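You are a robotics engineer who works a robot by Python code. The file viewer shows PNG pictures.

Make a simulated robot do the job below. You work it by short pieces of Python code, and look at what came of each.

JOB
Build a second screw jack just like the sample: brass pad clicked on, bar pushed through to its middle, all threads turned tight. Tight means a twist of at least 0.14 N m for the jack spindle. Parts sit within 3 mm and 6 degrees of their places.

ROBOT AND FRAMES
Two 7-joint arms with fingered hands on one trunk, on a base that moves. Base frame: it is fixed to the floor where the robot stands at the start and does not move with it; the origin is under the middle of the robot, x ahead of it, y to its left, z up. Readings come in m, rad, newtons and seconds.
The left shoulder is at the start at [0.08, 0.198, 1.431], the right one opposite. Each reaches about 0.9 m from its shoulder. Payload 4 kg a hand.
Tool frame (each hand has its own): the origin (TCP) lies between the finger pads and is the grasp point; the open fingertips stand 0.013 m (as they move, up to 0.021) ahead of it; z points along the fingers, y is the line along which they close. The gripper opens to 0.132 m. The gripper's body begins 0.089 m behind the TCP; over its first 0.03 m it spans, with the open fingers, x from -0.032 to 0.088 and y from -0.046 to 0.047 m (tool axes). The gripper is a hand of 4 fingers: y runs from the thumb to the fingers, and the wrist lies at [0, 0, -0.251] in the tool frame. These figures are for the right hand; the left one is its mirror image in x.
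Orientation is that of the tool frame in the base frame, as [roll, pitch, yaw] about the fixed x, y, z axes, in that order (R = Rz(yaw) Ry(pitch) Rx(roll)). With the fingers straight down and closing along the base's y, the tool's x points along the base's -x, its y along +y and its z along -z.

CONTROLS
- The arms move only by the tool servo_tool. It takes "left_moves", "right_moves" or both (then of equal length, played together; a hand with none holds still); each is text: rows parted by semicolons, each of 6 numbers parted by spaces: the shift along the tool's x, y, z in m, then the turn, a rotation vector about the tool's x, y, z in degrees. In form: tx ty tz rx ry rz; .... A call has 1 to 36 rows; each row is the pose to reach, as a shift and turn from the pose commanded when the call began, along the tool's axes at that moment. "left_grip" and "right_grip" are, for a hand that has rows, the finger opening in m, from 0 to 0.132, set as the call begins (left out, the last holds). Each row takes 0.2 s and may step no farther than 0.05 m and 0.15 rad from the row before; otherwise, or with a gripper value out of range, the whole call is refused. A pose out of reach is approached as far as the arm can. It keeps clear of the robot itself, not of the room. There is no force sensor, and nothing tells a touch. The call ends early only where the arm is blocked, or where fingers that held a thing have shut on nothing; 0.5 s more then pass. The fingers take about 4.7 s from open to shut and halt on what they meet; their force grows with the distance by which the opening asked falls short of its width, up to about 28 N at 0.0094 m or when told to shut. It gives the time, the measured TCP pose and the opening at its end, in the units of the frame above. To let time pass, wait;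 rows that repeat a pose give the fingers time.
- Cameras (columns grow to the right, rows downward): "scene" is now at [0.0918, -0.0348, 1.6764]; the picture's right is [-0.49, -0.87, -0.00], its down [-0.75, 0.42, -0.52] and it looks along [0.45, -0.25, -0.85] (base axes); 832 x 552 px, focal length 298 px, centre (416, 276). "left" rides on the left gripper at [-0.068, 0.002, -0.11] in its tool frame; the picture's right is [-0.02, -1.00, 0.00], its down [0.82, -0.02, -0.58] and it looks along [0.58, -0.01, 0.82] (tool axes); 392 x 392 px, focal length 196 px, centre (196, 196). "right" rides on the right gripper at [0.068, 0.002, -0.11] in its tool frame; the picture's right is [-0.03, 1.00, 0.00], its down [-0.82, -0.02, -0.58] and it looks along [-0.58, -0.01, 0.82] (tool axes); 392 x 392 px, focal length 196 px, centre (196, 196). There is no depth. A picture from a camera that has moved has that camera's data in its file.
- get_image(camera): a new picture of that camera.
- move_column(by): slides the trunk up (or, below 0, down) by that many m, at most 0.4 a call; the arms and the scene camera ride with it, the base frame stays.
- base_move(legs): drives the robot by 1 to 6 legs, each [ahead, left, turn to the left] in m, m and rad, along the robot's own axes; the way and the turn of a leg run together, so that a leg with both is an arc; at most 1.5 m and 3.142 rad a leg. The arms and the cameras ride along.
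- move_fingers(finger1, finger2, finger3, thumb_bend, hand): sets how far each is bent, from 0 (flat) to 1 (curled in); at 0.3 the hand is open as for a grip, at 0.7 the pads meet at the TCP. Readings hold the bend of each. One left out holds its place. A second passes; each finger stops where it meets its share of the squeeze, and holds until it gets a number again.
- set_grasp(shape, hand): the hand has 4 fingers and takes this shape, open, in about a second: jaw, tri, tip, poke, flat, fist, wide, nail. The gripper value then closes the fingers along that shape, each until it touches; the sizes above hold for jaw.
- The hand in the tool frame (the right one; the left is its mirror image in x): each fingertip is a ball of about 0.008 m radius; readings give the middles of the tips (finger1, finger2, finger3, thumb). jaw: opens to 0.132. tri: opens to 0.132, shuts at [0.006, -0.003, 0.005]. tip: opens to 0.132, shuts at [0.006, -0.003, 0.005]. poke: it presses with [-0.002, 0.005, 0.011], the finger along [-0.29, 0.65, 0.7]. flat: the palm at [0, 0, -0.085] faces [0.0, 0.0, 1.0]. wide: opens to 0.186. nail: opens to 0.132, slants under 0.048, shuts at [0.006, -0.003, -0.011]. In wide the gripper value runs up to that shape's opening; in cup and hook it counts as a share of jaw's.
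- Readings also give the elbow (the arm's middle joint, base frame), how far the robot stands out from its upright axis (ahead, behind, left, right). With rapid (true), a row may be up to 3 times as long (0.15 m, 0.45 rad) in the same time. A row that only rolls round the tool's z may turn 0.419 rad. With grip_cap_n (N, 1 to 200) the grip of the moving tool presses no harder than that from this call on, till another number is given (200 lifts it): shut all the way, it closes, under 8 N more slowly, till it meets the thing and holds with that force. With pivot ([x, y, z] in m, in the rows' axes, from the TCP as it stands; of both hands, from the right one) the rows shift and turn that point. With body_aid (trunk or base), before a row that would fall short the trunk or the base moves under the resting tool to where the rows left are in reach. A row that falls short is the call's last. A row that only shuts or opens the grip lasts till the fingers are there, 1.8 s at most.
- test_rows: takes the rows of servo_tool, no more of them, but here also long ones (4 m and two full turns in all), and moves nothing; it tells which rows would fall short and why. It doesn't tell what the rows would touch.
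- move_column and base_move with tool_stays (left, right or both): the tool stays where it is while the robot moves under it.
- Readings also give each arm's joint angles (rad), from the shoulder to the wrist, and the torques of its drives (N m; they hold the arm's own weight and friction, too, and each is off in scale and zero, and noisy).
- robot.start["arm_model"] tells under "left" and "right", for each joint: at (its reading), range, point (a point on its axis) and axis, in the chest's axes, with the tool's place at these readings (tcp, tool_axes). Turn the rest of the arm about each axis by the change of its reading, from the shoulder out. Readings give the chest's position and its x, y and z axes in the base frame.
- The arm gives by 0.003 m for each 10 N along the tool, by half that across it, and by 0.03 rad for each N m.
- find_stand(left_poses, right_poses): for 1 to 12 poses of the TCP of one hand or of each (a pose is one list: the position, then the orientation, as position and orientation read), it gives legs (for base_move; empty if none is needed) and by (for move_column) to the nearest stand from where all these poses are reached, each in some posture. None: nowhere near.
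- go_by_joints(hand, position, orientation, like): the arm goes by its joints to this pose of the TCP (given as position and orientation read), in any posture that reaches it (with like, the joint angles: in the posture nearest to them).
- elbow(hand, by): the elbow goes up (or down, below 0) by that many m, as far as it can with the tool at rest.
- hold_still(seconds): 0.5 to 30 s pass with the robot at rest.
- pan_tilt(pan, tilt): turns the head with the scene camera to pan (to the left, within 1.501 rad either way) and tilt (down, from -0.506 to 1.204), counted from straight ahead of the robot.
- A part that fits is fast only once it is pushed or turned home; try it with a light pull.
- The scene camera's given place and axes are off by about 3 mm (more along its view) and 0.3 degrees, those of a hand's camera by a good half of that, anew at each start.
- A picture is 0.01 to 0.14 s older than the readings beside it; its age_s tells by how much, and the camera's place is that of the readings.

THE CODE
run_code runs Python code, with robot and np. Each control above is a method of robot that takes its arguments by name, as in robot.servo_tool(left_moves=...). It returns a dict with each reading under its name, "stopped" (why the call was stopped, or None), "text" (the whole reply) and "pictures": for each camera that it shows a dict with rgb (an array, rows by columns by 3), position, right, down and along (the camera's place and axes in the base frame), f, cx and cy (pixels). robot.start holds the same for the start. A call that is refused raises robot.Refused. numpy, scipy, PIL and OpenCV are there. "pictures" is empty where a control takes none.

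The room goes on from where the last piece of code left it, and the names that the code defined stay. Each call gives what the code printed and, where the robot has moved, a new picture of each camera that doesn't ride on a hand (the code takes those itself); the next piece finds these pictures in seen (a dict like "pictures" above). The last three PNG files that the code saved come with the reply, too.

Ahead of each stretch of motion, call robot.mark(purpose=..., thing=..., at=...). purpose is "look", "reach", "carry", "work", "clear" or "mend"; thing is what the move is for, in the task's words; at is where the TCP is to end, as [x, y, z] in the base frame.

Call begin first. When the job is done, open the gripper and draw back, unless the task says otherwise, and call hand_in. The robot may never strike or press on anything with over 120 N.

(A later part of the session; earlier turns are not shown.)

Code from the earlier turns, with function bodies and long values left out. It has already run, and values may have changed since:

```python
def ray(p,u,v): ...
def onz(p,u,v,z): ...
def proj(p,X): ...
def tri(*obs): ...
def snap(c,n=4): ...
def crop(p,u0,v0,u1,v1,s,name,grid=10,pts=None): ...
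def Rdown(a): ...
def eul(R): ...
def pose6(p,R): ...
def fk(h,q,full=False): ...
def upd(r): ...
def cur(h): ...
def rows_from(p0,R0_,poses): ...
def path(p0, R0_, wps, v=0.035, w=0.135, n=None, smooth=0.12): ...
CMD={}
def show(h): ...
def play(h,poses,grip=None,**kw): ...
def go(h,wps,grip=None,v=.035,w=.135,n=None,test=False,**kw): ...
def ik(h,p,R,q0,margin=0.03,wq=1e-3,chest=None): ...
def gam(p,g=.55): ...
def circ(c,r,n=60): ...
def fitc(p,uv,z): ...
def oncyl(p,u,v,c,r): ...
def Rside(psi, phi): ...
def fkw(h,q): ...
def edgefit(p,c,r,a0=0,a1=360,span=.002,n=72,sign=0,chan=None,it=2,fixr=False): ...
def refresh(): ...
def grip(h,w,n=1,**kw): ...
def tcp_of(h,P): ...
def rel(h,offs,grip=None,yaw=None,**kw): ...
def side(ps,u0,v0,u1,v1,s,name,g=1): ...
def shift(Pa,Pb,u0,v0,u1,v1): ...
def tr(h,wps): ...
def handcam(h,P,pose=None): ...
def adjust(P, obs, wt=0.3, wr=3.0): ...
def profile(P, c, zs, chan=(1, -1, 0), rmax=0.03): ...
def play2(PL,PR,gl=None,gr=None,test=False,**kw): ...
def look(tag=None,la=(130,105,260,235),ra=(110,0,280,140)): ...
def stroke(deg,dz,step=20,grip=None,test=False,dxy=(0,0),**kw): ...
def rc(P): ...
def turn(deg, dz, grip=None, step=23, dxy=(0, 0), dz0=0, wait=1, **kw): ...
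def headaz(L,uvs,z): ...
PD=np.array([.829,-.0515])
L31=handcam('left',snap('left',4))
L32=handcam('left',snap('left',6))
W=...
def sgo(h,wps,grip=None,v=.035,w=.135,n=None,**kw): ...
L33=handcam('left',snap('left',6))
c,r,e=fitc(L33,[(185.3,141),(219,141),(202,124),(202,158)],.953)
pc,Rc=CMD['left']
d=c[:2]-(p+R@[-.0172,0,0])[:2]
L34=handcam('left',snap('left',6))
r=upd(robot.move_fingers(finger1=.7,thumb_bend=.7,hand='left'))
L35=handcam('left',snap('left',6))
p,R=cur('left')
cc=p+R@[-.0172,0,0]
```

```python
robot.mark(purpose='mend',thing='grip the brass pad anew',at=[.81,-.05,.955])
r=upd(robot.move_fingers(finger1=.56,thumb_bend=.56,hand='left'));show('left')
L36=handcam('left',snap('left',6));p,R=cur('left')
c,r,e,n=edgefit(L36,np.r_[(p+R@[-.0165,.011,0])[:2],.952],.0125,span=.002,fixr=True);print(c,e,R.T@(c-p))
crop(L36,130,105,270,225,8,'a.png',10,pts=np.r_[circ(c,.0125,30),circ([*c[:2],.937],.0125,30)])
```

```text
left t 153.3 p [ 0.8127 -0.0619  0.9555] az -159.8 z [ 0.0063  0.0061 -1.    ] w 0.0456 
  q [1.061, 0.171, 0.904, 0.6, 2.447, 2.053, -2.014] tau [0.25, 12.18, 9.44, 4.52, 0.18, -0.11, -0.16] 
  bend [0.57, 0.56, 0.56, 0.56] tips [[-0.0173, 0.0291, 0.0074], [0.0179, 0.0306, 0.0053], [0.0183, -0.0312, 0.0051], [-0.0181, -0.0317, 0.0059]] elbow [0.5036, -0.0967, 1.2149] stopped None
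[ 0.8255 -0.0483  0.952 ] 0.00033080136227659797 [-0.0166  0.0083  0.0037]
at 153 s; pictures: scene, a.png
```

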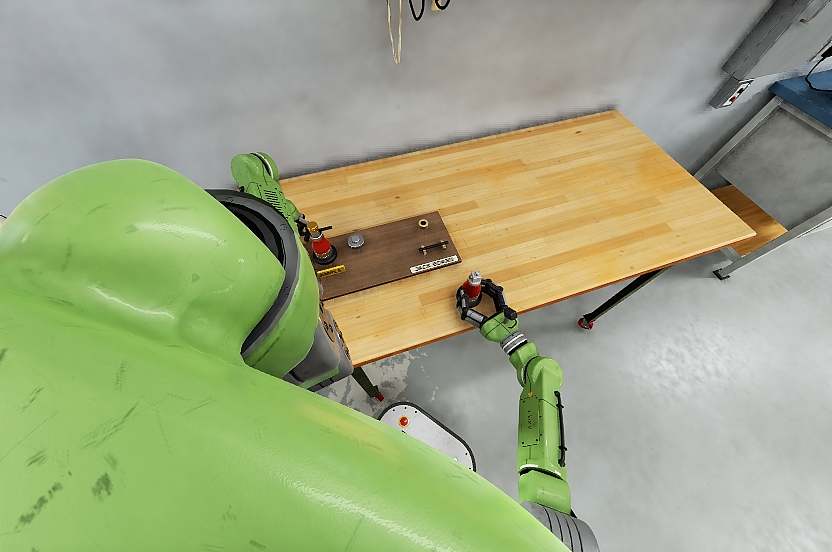

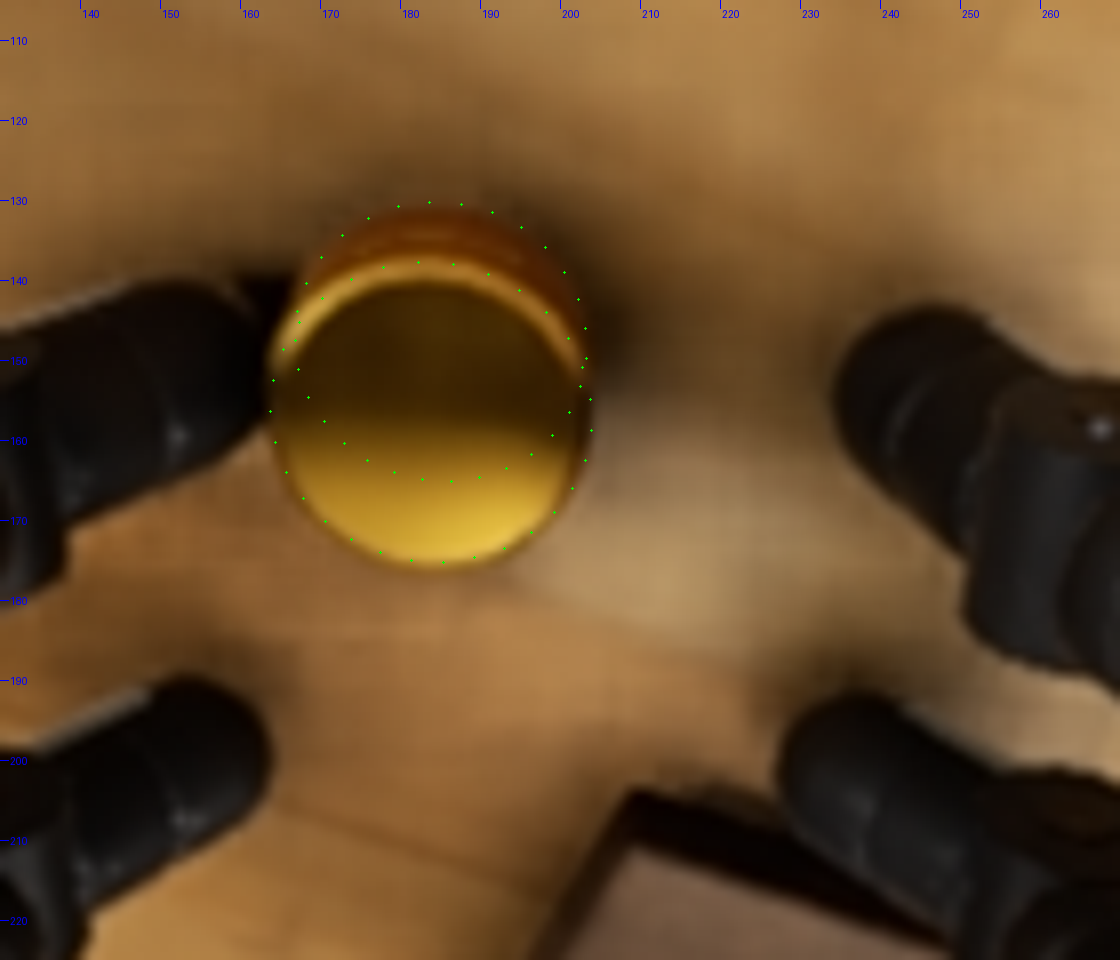

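```python
pc,Rc=CMD['left'];d=Rc@[.0004,.0078,0]
rel('left',[[0,0,.006],d*.6+[0,0,.006],d+[0,0,.0045],d+[0,0,.0033]])
L37=handcam('left',snap('left',6));p,R=cur('left')
c,r,e,n=edgefit(L37,np.r_[(p+R@[-.0172,.0,0])[:2],.952],.0125,span=.002,fixr=True);print(c,e,R.T@(c-p))
crop(L37,130,105,270,225,8,'a.png',10,pts=np.r_[circ(c,.0125,30),circ([*c[:2],.937],.0125,30)])
```

```text
left t 154.4 p [ 0.8087 -0.0526  0.9566] az -160.0 z [ 0.0011 -0.0002 -1.    ] w 0.0472 
  q [1.08, 0.157, 0.92, 0.604, 2.447, 2.065, -2.04] tau [-0.56, 15.0, 12.95, 6.57, 0.03, 0.01, -0.08] 
  bend [0.56, 0.56, 0.56, 0.56] tips [[-0.0179, 0.031, 0.0061], [0.0179, 0.0306, 0.0053], [0.0183, -0.0312, 0.0051], [-0.0181, -0.0317, 0.0059]] elbow [0.502, -0.0892, 1.21] stopped None
  err mm [-2.1798  1.3006  1.    ] deg [-0.0123 -0.0655  0.0302]
[ 0.8244 -0.0481  0.952 ] 0.0003982611247376651 [-0.0163 -0.0012  0.0046]
at 154 s; pictures: scene, a.png
```

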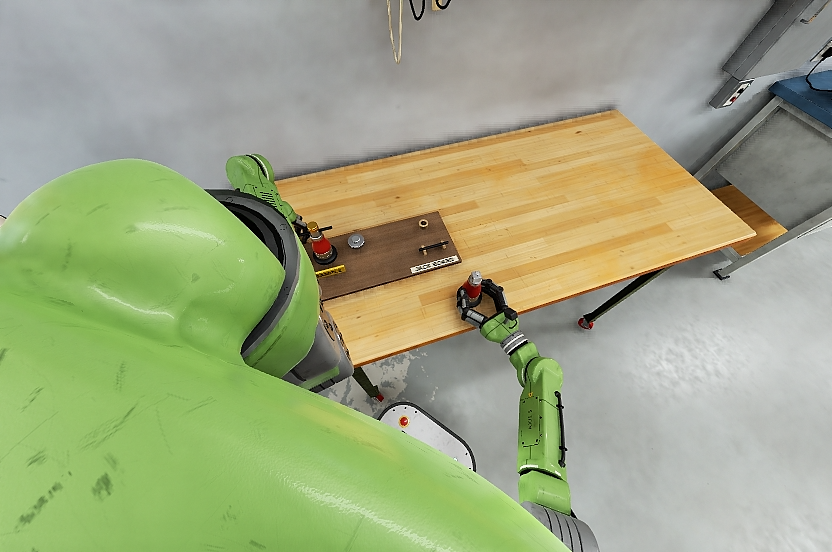

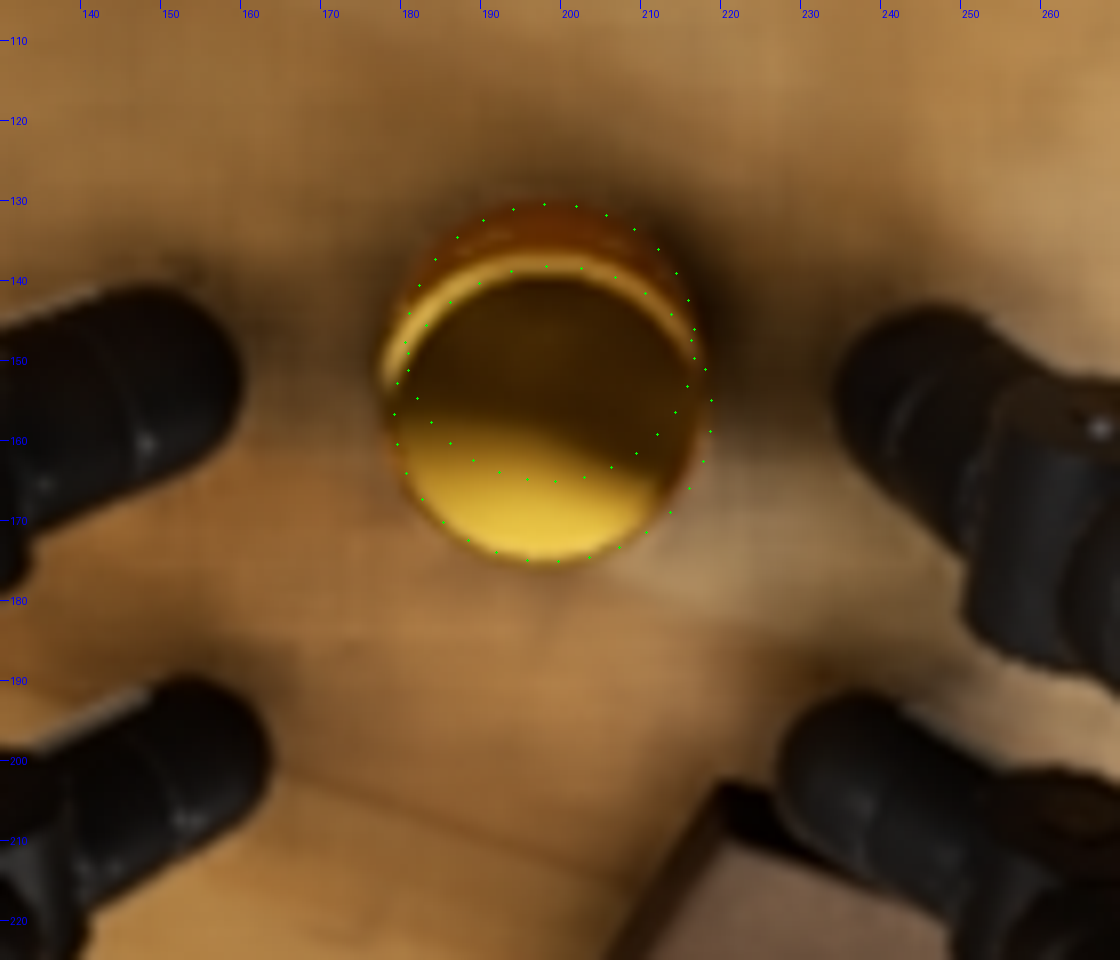

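```python
r=upd(robot.move_fingers(finger1=.7,thumb_bend=.7,hand='left'));show('left')
L38=handcam('left',snap('left',6));p,R=cur('left')
c,r,e,n=edgefit(L38,np.r_[(p+R@[-.0172,.0,0])[:2],.952],.0125,span=.002,fixr=True);print(c,e,R.T@(c-p))
crop(L38,130,105,270,225,8,'a.png',10,pts=np.r_[circ(c,.0125,30),circ([*c[:2],.937],.0125,30)])
# pin on the jack, from the picture taken on letting go
print(headaz(L31,[(189.5,182.5),(221.5,192.5),(208,217.5),(178.5,208.5)],1.056))
for z in(1.063,1.065):print(fitc(L31,[(192,209.5),(207.3,210),(199.5,216.7)],z))
```

```text
left t 155.7 p [ 0.8114 -0.053   0.9598] az -160.0 z [ 0.0084  0.0003 -1.    ] w 0.0209 
  q [1.079, 0.157, 0.922, 0.606, 2.443, 2.065, -2.04] tau [0.7, 11.79, 9.73, 4.87, -0.58, -0.16, -0.02] 
  bend [0.53, 0.56, 0.56, 0.74] tips [[-0.0178, 0.0324, 0.0106], [0.0179, 0.0306, 0.0053], [0.0183, -0.0312, 0.0051], [-0.0185, -0.0006, 0.0027]] elbow [0.502, -0.0892, 1.21] stopped None
[ 0.8272 -0.0474  0.952 ] 0.0006771181040755147 [-0.0167 -0.0001  0.0079]
(array([ 0.4704, -0.4752,  1.056 ]), [80.2, 80.8, 80.7, 79.2], array([0.02  , 0.0197, 0.0205, 0.0199]))
(array([ 0.4685, -0.4755,  1.063 ]), np.float64(0.0044621099360564985), np.float64(6.496204140952109e-15))
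(array([ 0.4701, -0.4752,  1.065 ]), np.float64(0.0043597599359340745), np.float64(1.2773775849088776e-14))
at 156 s; pictures: scene, a.png
```

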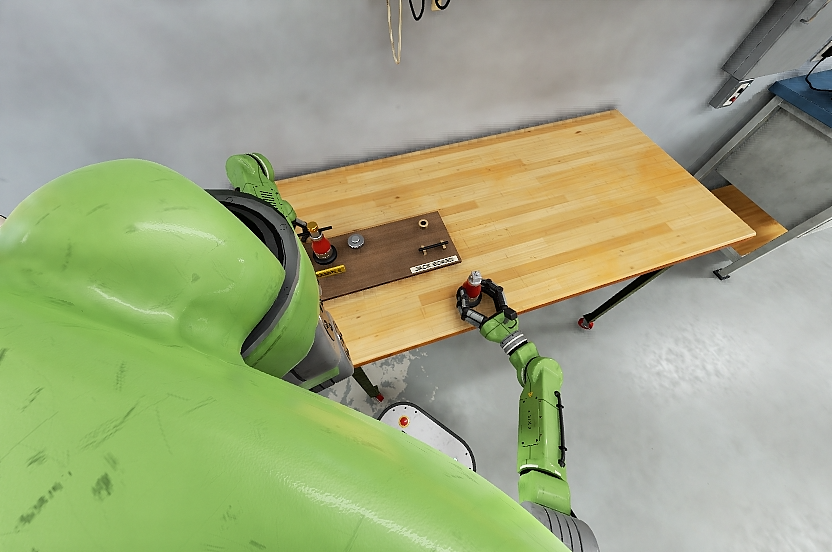

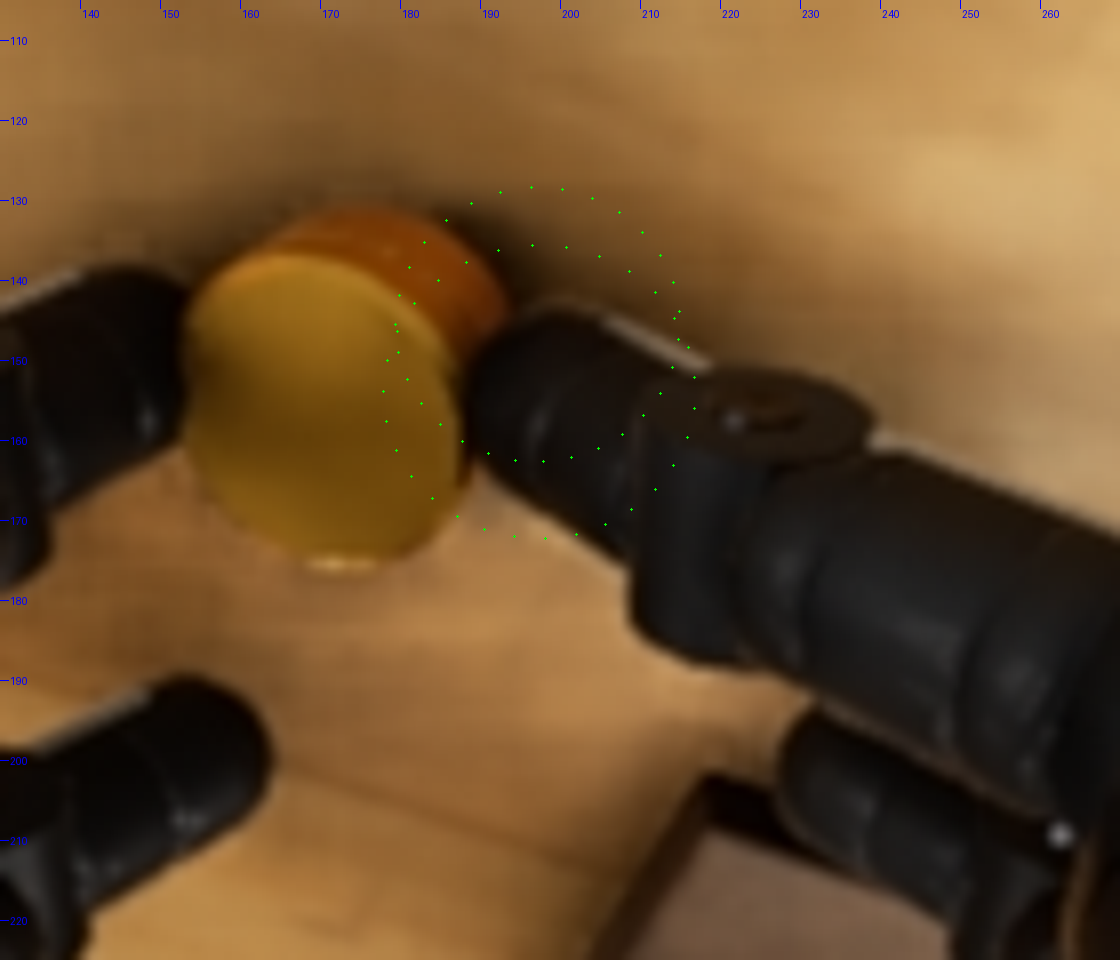

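```python
rel('left',[[0,0,0],[0,0,.002],[0,0,.005],[0,0,.005]],grip=.056)
L39=handcam('left',snap('left',6));p,R=cur('left')
c,r,e,n=edgefit(L39,np.r_[(p+R@[-.0155,.014,0])[:2],.952],.0125,span=.003,fixr=True);print(c,e,R.T@(c-p))
crop(L39,120,105,270,225,8,'a.png',10,pts=np.r_[circ(c,.0125,30),circ([*c[:2],.937],.0125,30)])
```

```text
left t 158.7 p [ 0.8109 -0.0538  0.961 ] az -159.9 z [ 0.0018 -0.0021 -1.    ] w 0.0568 
  q [1.08, 0.155, 0.93, 0.604, 2.438, 2.079, -2.047] tau [-0.09, 15.19, 12.46, 6.06, -0.03, 0.14, -0.1] 
  bend [0.53, 0.53, 0.53, 0.53] tips [[-0.0177, 0.0358, 0.0049], [0.0175, 0.0373, 0.005], [0.0179, -0.0374, 0.0044], [-0.0174, -0.0363, 0.0052]] elbow [0.502, -0.0921, 1.2129] stopped None
  err mm [0.0202 0.1006 0.4   ] deg [-0.1199 -0.1047  0.0874]
[ 0.8221 -0.0361  0.952 ] 0.000403791931565956 [-0.0166  0.0128  0.009 ]
at 159 s; pictures: scene, a.png
```

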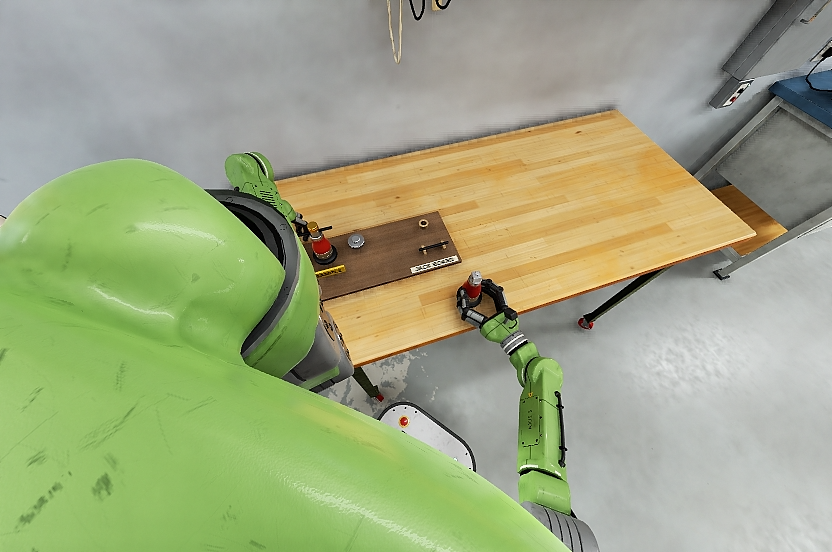

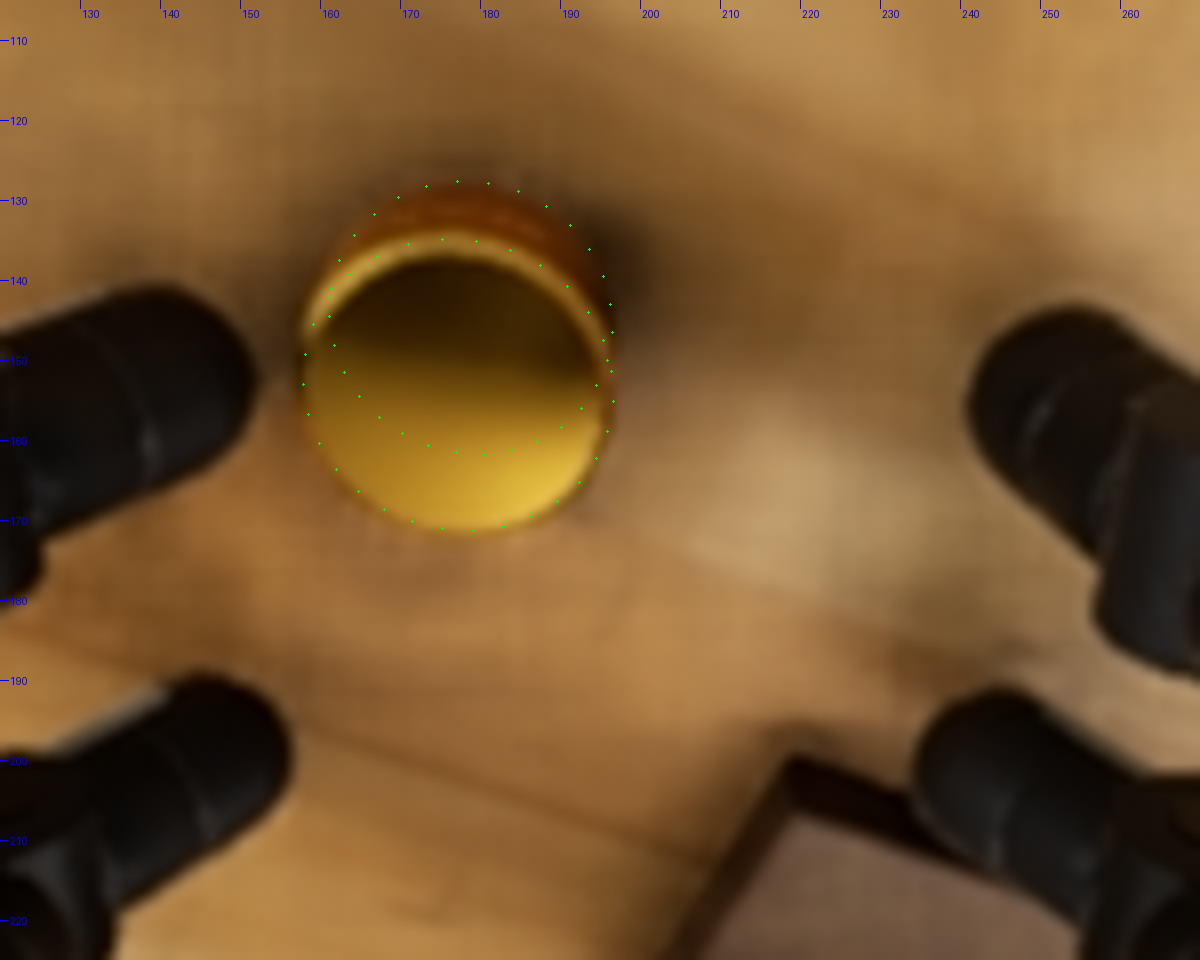

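```python
PD=c[:2].copy()
def about(c2,z,az,off=(.0172,0)):
    R=Rdown(az);return (np.r_[c2,z]+R@np.r_[off,0],R)
play('left',[about(PD,.961,196,(.0168,-.006)),about(PD,.961,189,(.017,-.001)),about(PD,.959,182),about(PD,.956,177),about(PD,.9548,176)],grip=.044)
L40=handcam('left',snap('left',6));p,R=cur('left');cc=p+R@[-.0172,0,0]
crop(L40,130,105,270,225,8,'a.png',10,pts=np.r_[circ([*cc[:2],.952],.0125,30),circ([*cc[:2],.937],.0125,30)])
```

```text
left t 160.1 p [ 0.8037 -0.0342  0.9549] az 176.3 z [ 0.0026 -0.0058 -1.    ] w 0.0449 
  q [1.122, 0.136, 0.97, 0.552, 2.466, 2.035, -2.48] tau [-0.14, 14.19, 13.35, 6.57, -0.01, -0.06, -0.06] 
  bend [0.56, 0.57, 0.57, 0.56] tips [[-0.0179, 0.0311, 0.0052], [0.0184, 0.0287, 0.0044], [0.0184, -0.0299, 0.0041], [-0.0184, -0.0308, 0.0049]] elbow [0.5019, -0.0816, 1.2162] stopped None
  err mm [-1.2023  0.674   0.1   ] deg [-0.3313 -0.15    0.2986]
at 160 s; pictures: scene, a.png
```

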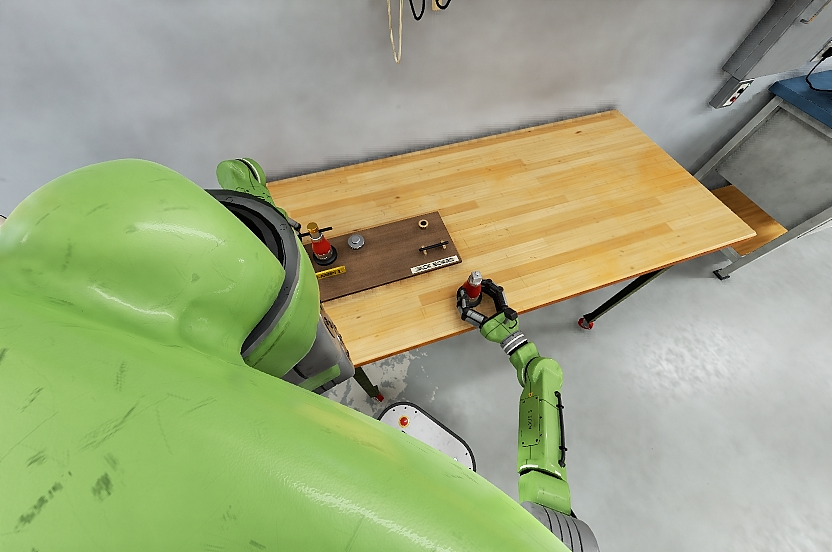

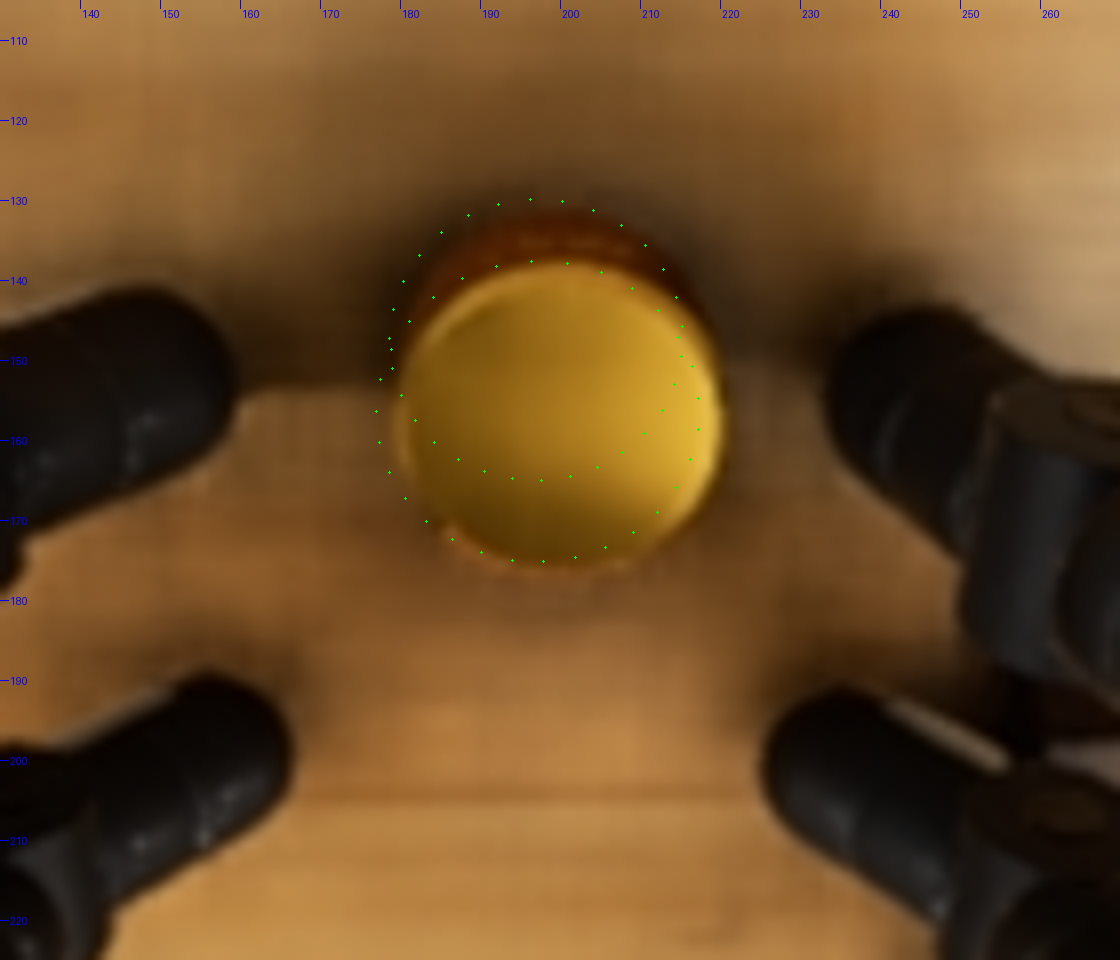

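```python
grip('left',.014,grip_cap_n=14)
L41=handcam('left',snap('left',6));p,R=cur('left');cc=p+R@[-.0172,0,0]
crop(L41,130,105,270,225,8,'a.png',10,pts=np.r_[circ([*cc[:2],.952],.0125,30),circ([*cc[:2],.937],.0125,30)])
```

```text
left t 161.3 p [ 0.8037 -0.0343  0.9546] az 176.4 z [-0.0003 -0.0046 -1.    ] w 0.0192 
  q [1.122, 0.136, 0.97, 0.553, 2.466, 2.035, -2.478] tau [0.2, 14.76, 13.54, 7.07, -0.03, 0.06, -0.07] 
  bend [0.64, 0.72, 0.72, 0.63] tips [[-0.0175, 0.0179, 0.0053], [0.0183, 0.0052, 0.0015], [0.0176, -0.0063, 0.0009], [-0.018, -0.018, 0.0045]] elbow [0.5019, -0.0816, 1.2162] stopped None
  err mm [-1.2023  0.574  -0.2   ] deg [-0.2626  0.0175  0.3564]
at 161 s; pictures: scene, a.png
```

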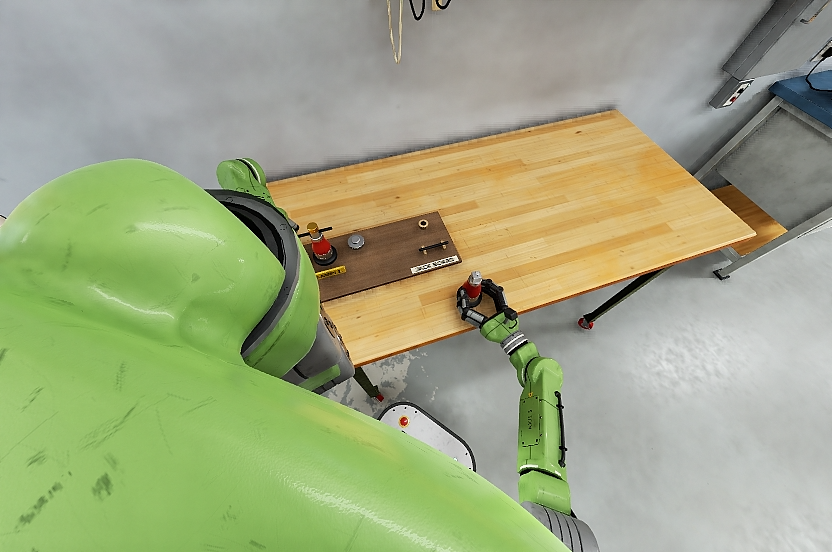

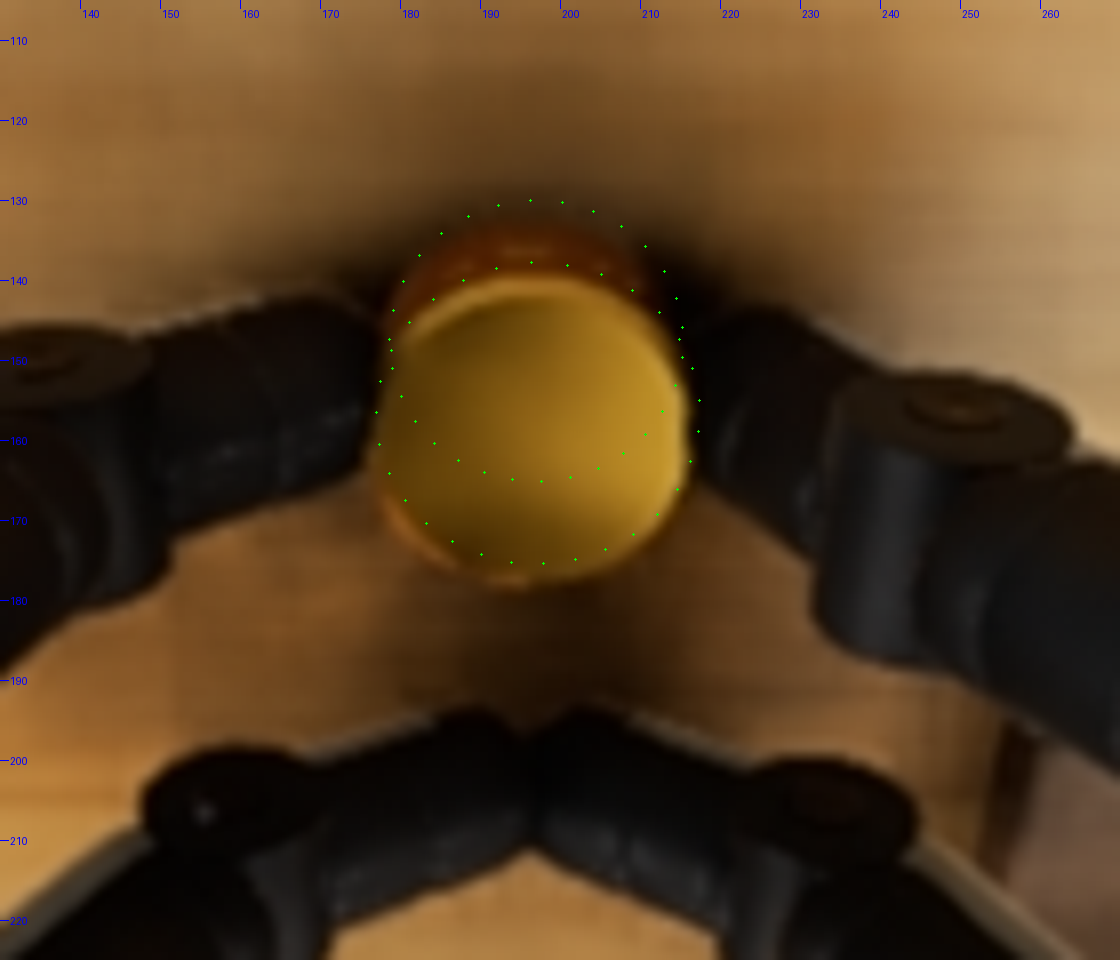

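```python
JP=np.array([.4708,-.4748])
robot.mark(purpose='carry',thing='brass pad onto the spindle',at=[.46,-.489,1.074])
pc,Rc=CMD['left']
sgo('left',[(pc+[.002,0,.035],Rc)],v=.014)
L42=handcam('left',snap('left',6));p,R=cur('left');cc=p+R@[-.0156,0,0]
crop(L42,130,105,270,225,8,'a.png',10,pts=np.r_[circ(cc-[0,0,.0026],.0125,30),circ(cc-[0,0,.0176],.0125,30)])
```

```text
left t 162.4 p [ 0.8071 -0.0348  0.9905] az 176.4 z [ 0.0007 -0.0046 -1.    ] w 0.019 
  q [1.119, 0.129, 1.059, 0.539, 2.407, 2.14, -2.536] tau [-0.7, 15.07, 12.87, 6.39, -0.08, 0.11, -0.18] 
  bend [0.64, 0.72, 0.72, 0.63] tips [[-0.0175, 0.0179, 0.0053], [0.0183, 0.0052, 0.0015], [0.0176, -0.0063, 0.0009], [-0.018, -0.018, 0.0045]] elbow [0.5031, -0.0821, 1.2306] stopped None
  err mm [0.1977 0.074  0.7   ] deg [-0.2664 -0.0396  0.3563]
at 162 s; pictures: scene, a.png
```

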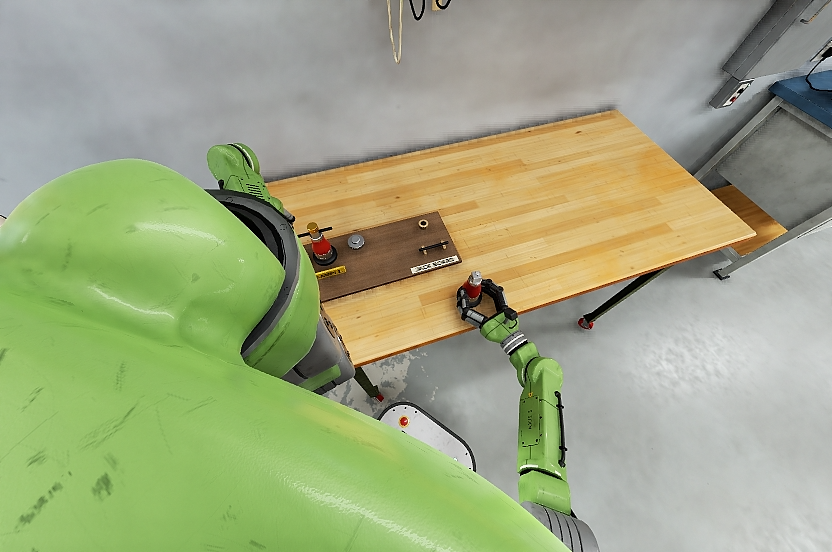

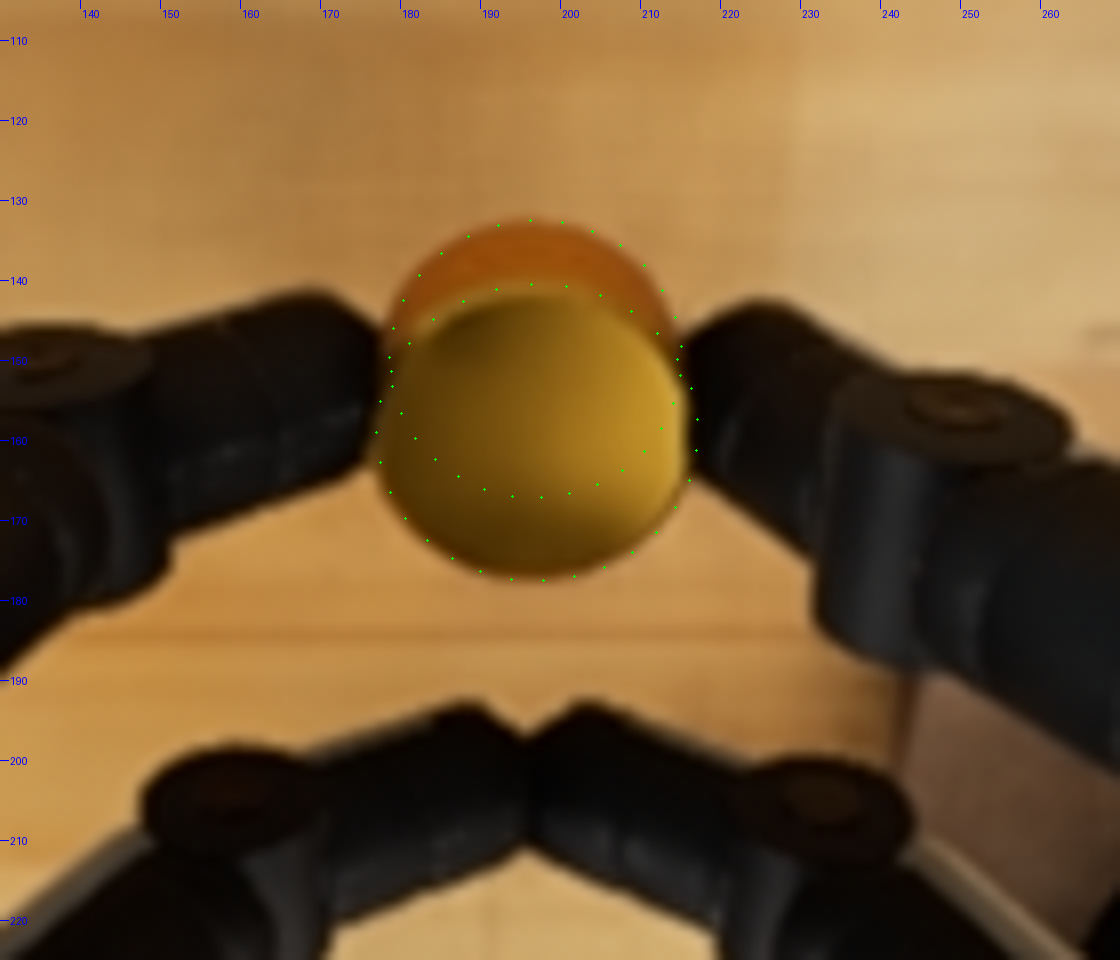

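```python
OFF=(.0157,-.0002)
W=[([.815,-.04,1.09],Rdown(178)),([.81,-.09,1.122],Rdown(183)),([.77,-.2,1.122],Rdown(192)),([.67,-.36,1.112],Rdown(208)),([.53,-.47,1.102],Rdown(228)),about(JP+[.006,.002],1.098,235,OFF),about(JP,1.0875,235,OFF)]
sgo('left',W,v=.034)
L43=handcam('left',snap('left',6));R43=handcam('right',snap('right',6));p,R=cur('left');cc=p+R@[-.0157,.0002,0]
crop(gam(L43,.75),140,85,250,195,9,'a.png',10,pts=np.r_[circ(cc-[0,0,.0026],.0125,30),circ(cc-[0,0,.0176],.0125,30),circ([*cc[:2],1.036],.016),circ([*cc[:2],.976],.024),circ([*cc[:2],.937],.034)])
crop(R43,110,0,280,140,6,'b.png',10)
```

```text
left t 168.2 p [ 0.4632 -0.4893  1.0868] az -124.7 z [ 0.0007 -0.0017 -1.    ] w 0.019 
  q [-0.236, -0.323, 1.459, 0.904, 1.922, 2.779, -0.635] tau [-0.33, 10.55, 13.4, 6.2, 0.01, 0.0, -0.08] 
  bend [0.64, 0.72, 0.72, 0.63] tips [[-0.0175, 0.0179, 0.0053], [0.0183, 0.0052, 0.0015], [0.0176, -0.0063, 0.0009], [-0.018, -0.018, 0.0045]] elbow [0.3576, -0.2215, 1.2315] stopped None
  err mm [ 1.2413 -1.5246 -0.7   ] deg [-0.0992 -0.0421  0.2671]
at 168 s; pictures: scene, a.png, b.png
```

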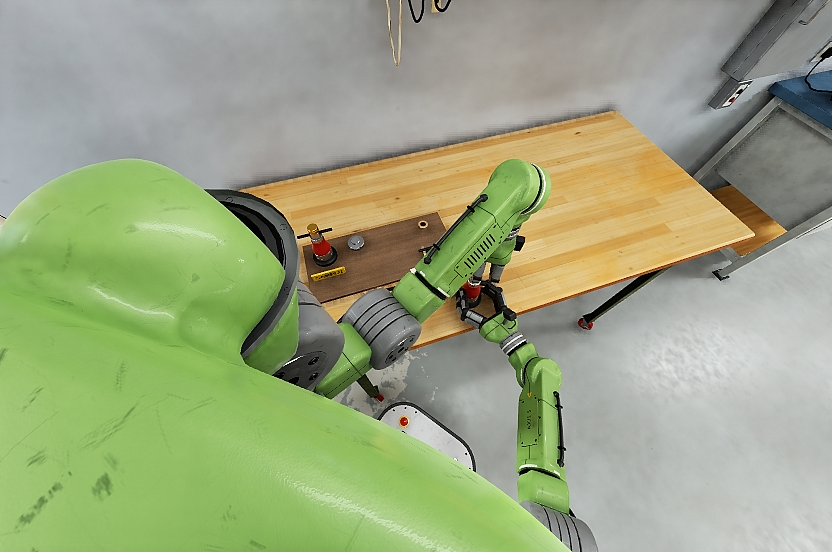

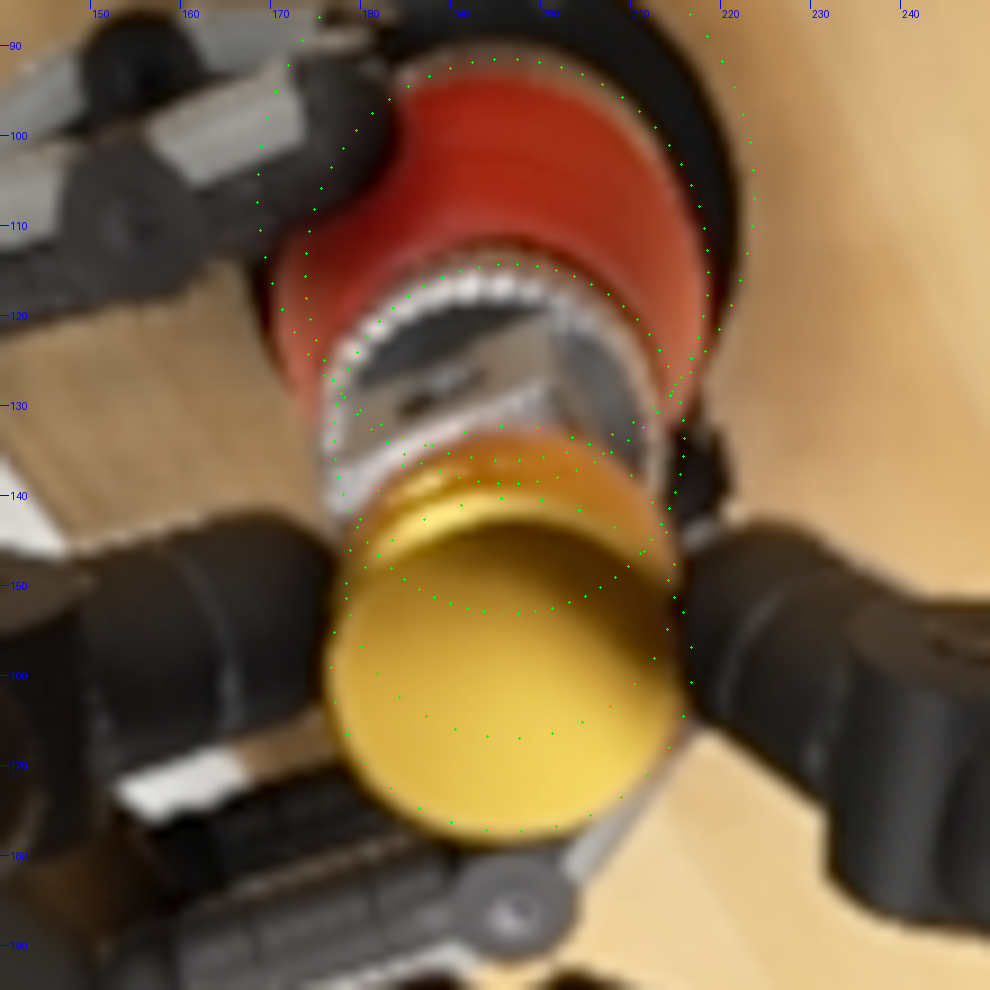

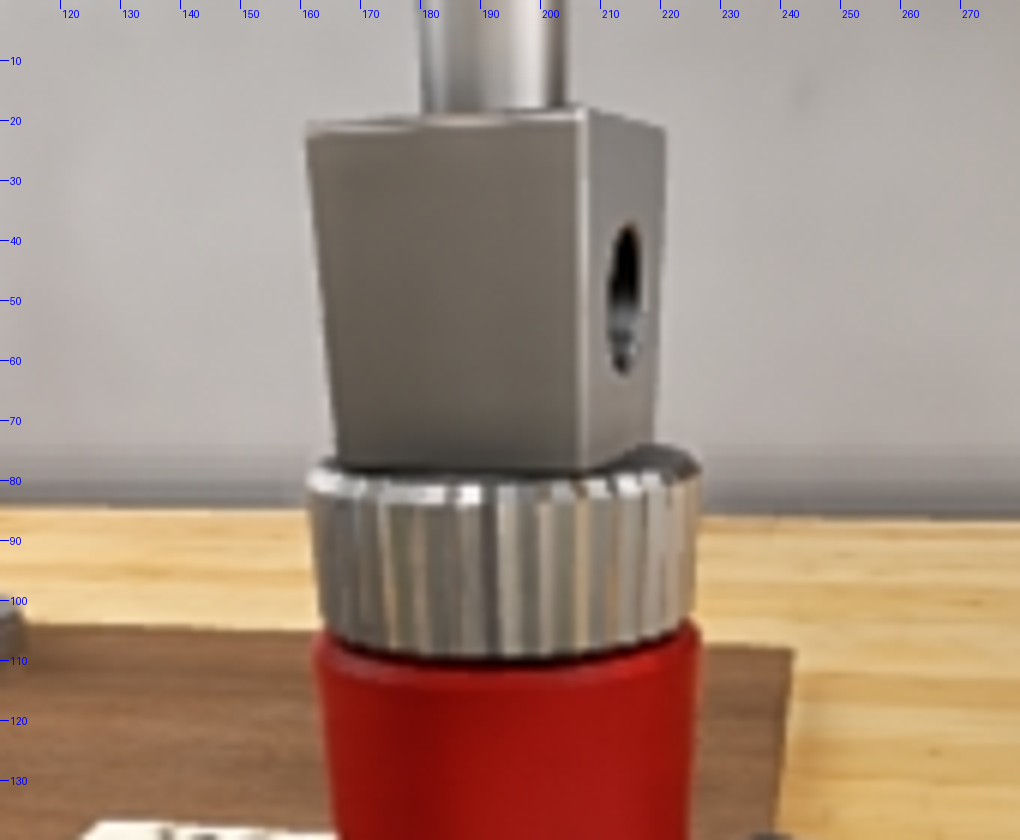

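```python
a,b=onz(L43,201,127.3,1.056),onz(L43,176.2,138.3,1.056);e=(a-b)/np.linalg.norm(a-b);nn=np.array([-e[1],e[0],0]);nn*=np.sign(nn@R[:,0])
hc=(a+b)/2+nn*.01;print(hc,np.linalg.norm(a-b),R.T@(hc-p))
d=R@[.0001,.0004,0]
rel('left',[[d[0],d[1],z] for z in(-.002,-.004,-.006,-.008,-.010,-.012,-.0135)])
L44,R44=look(la=(140,85,250,195))
```

```text
[ 0.4697 -0.4762  1.056 ] 0.01959924763396573 [-0.0145  0.0022  0.0308]
left t 170.1 p [ 0.461  -0.4897  1.0745] az -124.7 z [ 0.0013 -0.0009 -1.    ] w 0.0189 
  q [-0.239, -0.332, 1.442, 0.902, 1.995, 2.695, -0.557] tau [-0.9, 10.84, 12.04, 5.77, 0.14, 0.0, -0.14] 
  bend [0.64, 0.72, 0.72, 0.63] tips [[-0.0175, 0.0179, 0.0053], [0.0183, 0.0052, 0.0015], [0.0176, -0.0063, 0.0009], [-0.0195, -0.017, 0.0056]] elbow [0.3557, -0.2193, 1.229] stopped None
  err mm [-0.573  -2.0703  0.5   ] deg [-0.0522 -0.0749  0.2671]
at 170 s; pictures: scene, a.png, b.png
```

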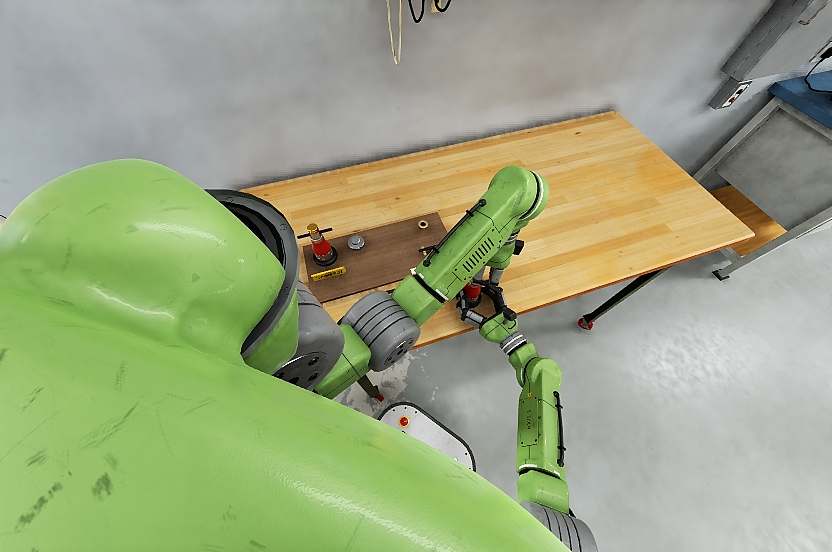

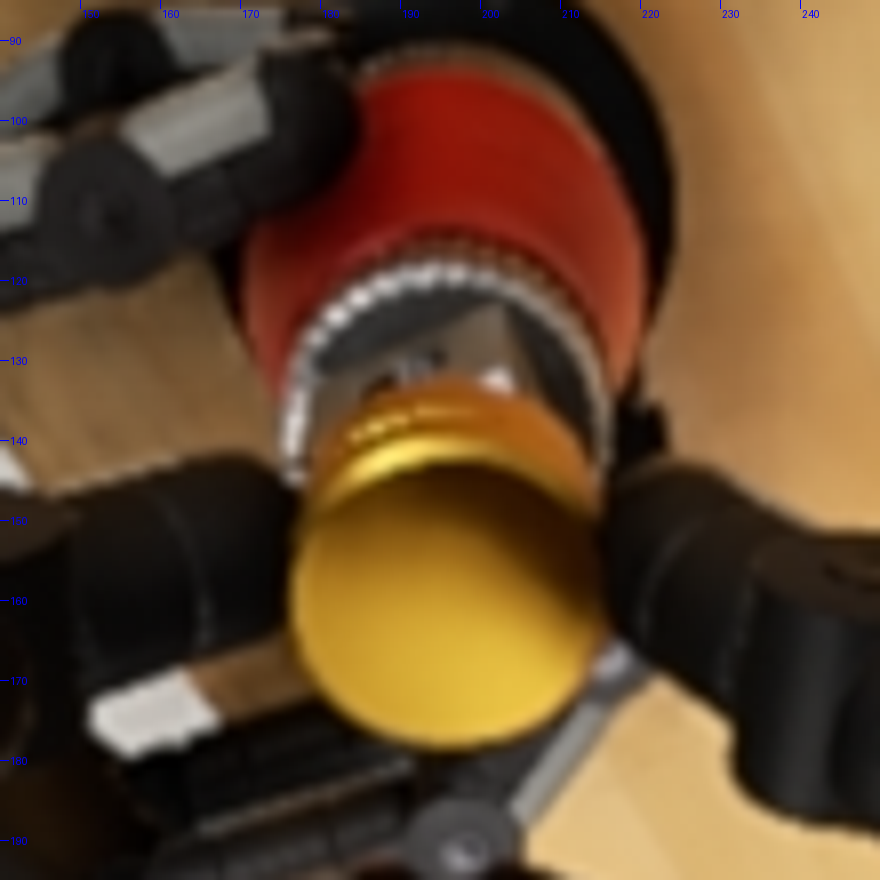

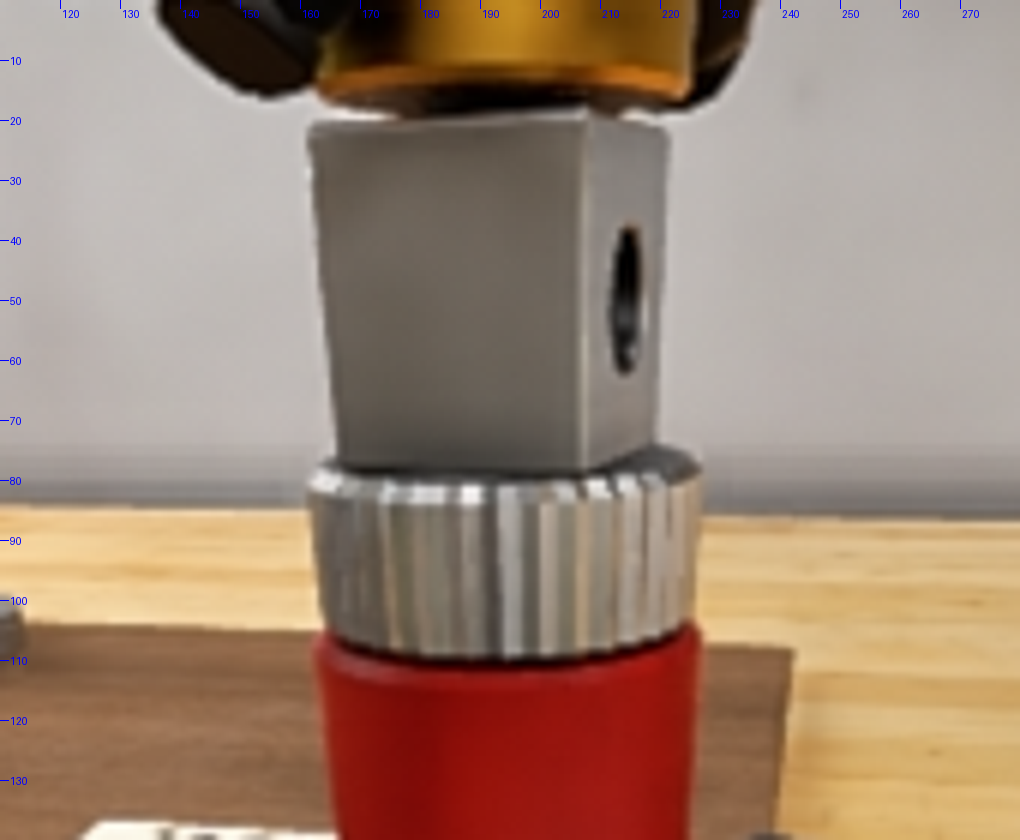

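```python
robot.mark(purpose='work',thing='click the brass pad onto the spindle',at=[.461,-.488,1.072])
rel('left',[[0,0,0],[0,.0004,-.0015],[0,.0007,-.003],[0,.0007,-.0045],[0,.0007,-.006]],grip=.008,grip_cap_n=200)
L45,R45=look(la=(140,85,250,195));show('right')
```

```text
left t 171.6 p [ 0.4618 -0.4897  1.0715] az -124.8 z [ 0.0055 -0.0002 -1.    ] w 0.0187 
  q [-0.239, -0.332, 1.428, 0.913, 2.0, 2.686, -0.553] tau [-0.45, 6.35, 8.2, 2.93, 0.17, 0.22, -0.11] 
  bend [0.64, 0.73, 0.72, 0.64] tips [[-0.0176, 0.018, 0.0039], [0.0176, 0.004, 0.0006], [0.0176, -0.0063, 0.0009], [-0.0185, -0.0165, 0.004]] elbow [0.3546, -0.2185, 1.2245] stopped None
  err mm [ 0.227  -2.7703  3.5   ] deg [-0.0097 -0.3142  0.1521]
right t 171.6 p [ 0.4682 -0.4761  0.9795] az 17.0 z [ 0.9826  0.1801 -0.0465] w 0.0416 
  q [-0.297, -0.38, 0.627, 1.011, 2.054, -1.011, -0.11] tau [0.54, 3.85, 5.76, 4.13, -0.09, 0.04, -0.01] 
  bend [0.6, 0.58, 0.58, 0.57] tips [[0.0181, 0.0262, 0.0036], [-0.0184, 0.0277, 0.0037], [-0.0182, -0.0285, 0.0046], [0.0191, -0.0275, 0.0039]] elbow [0.0016, -0.3513, 1.1178] stopped None
at 172 s; pictures: scene, a.png, b.png
```

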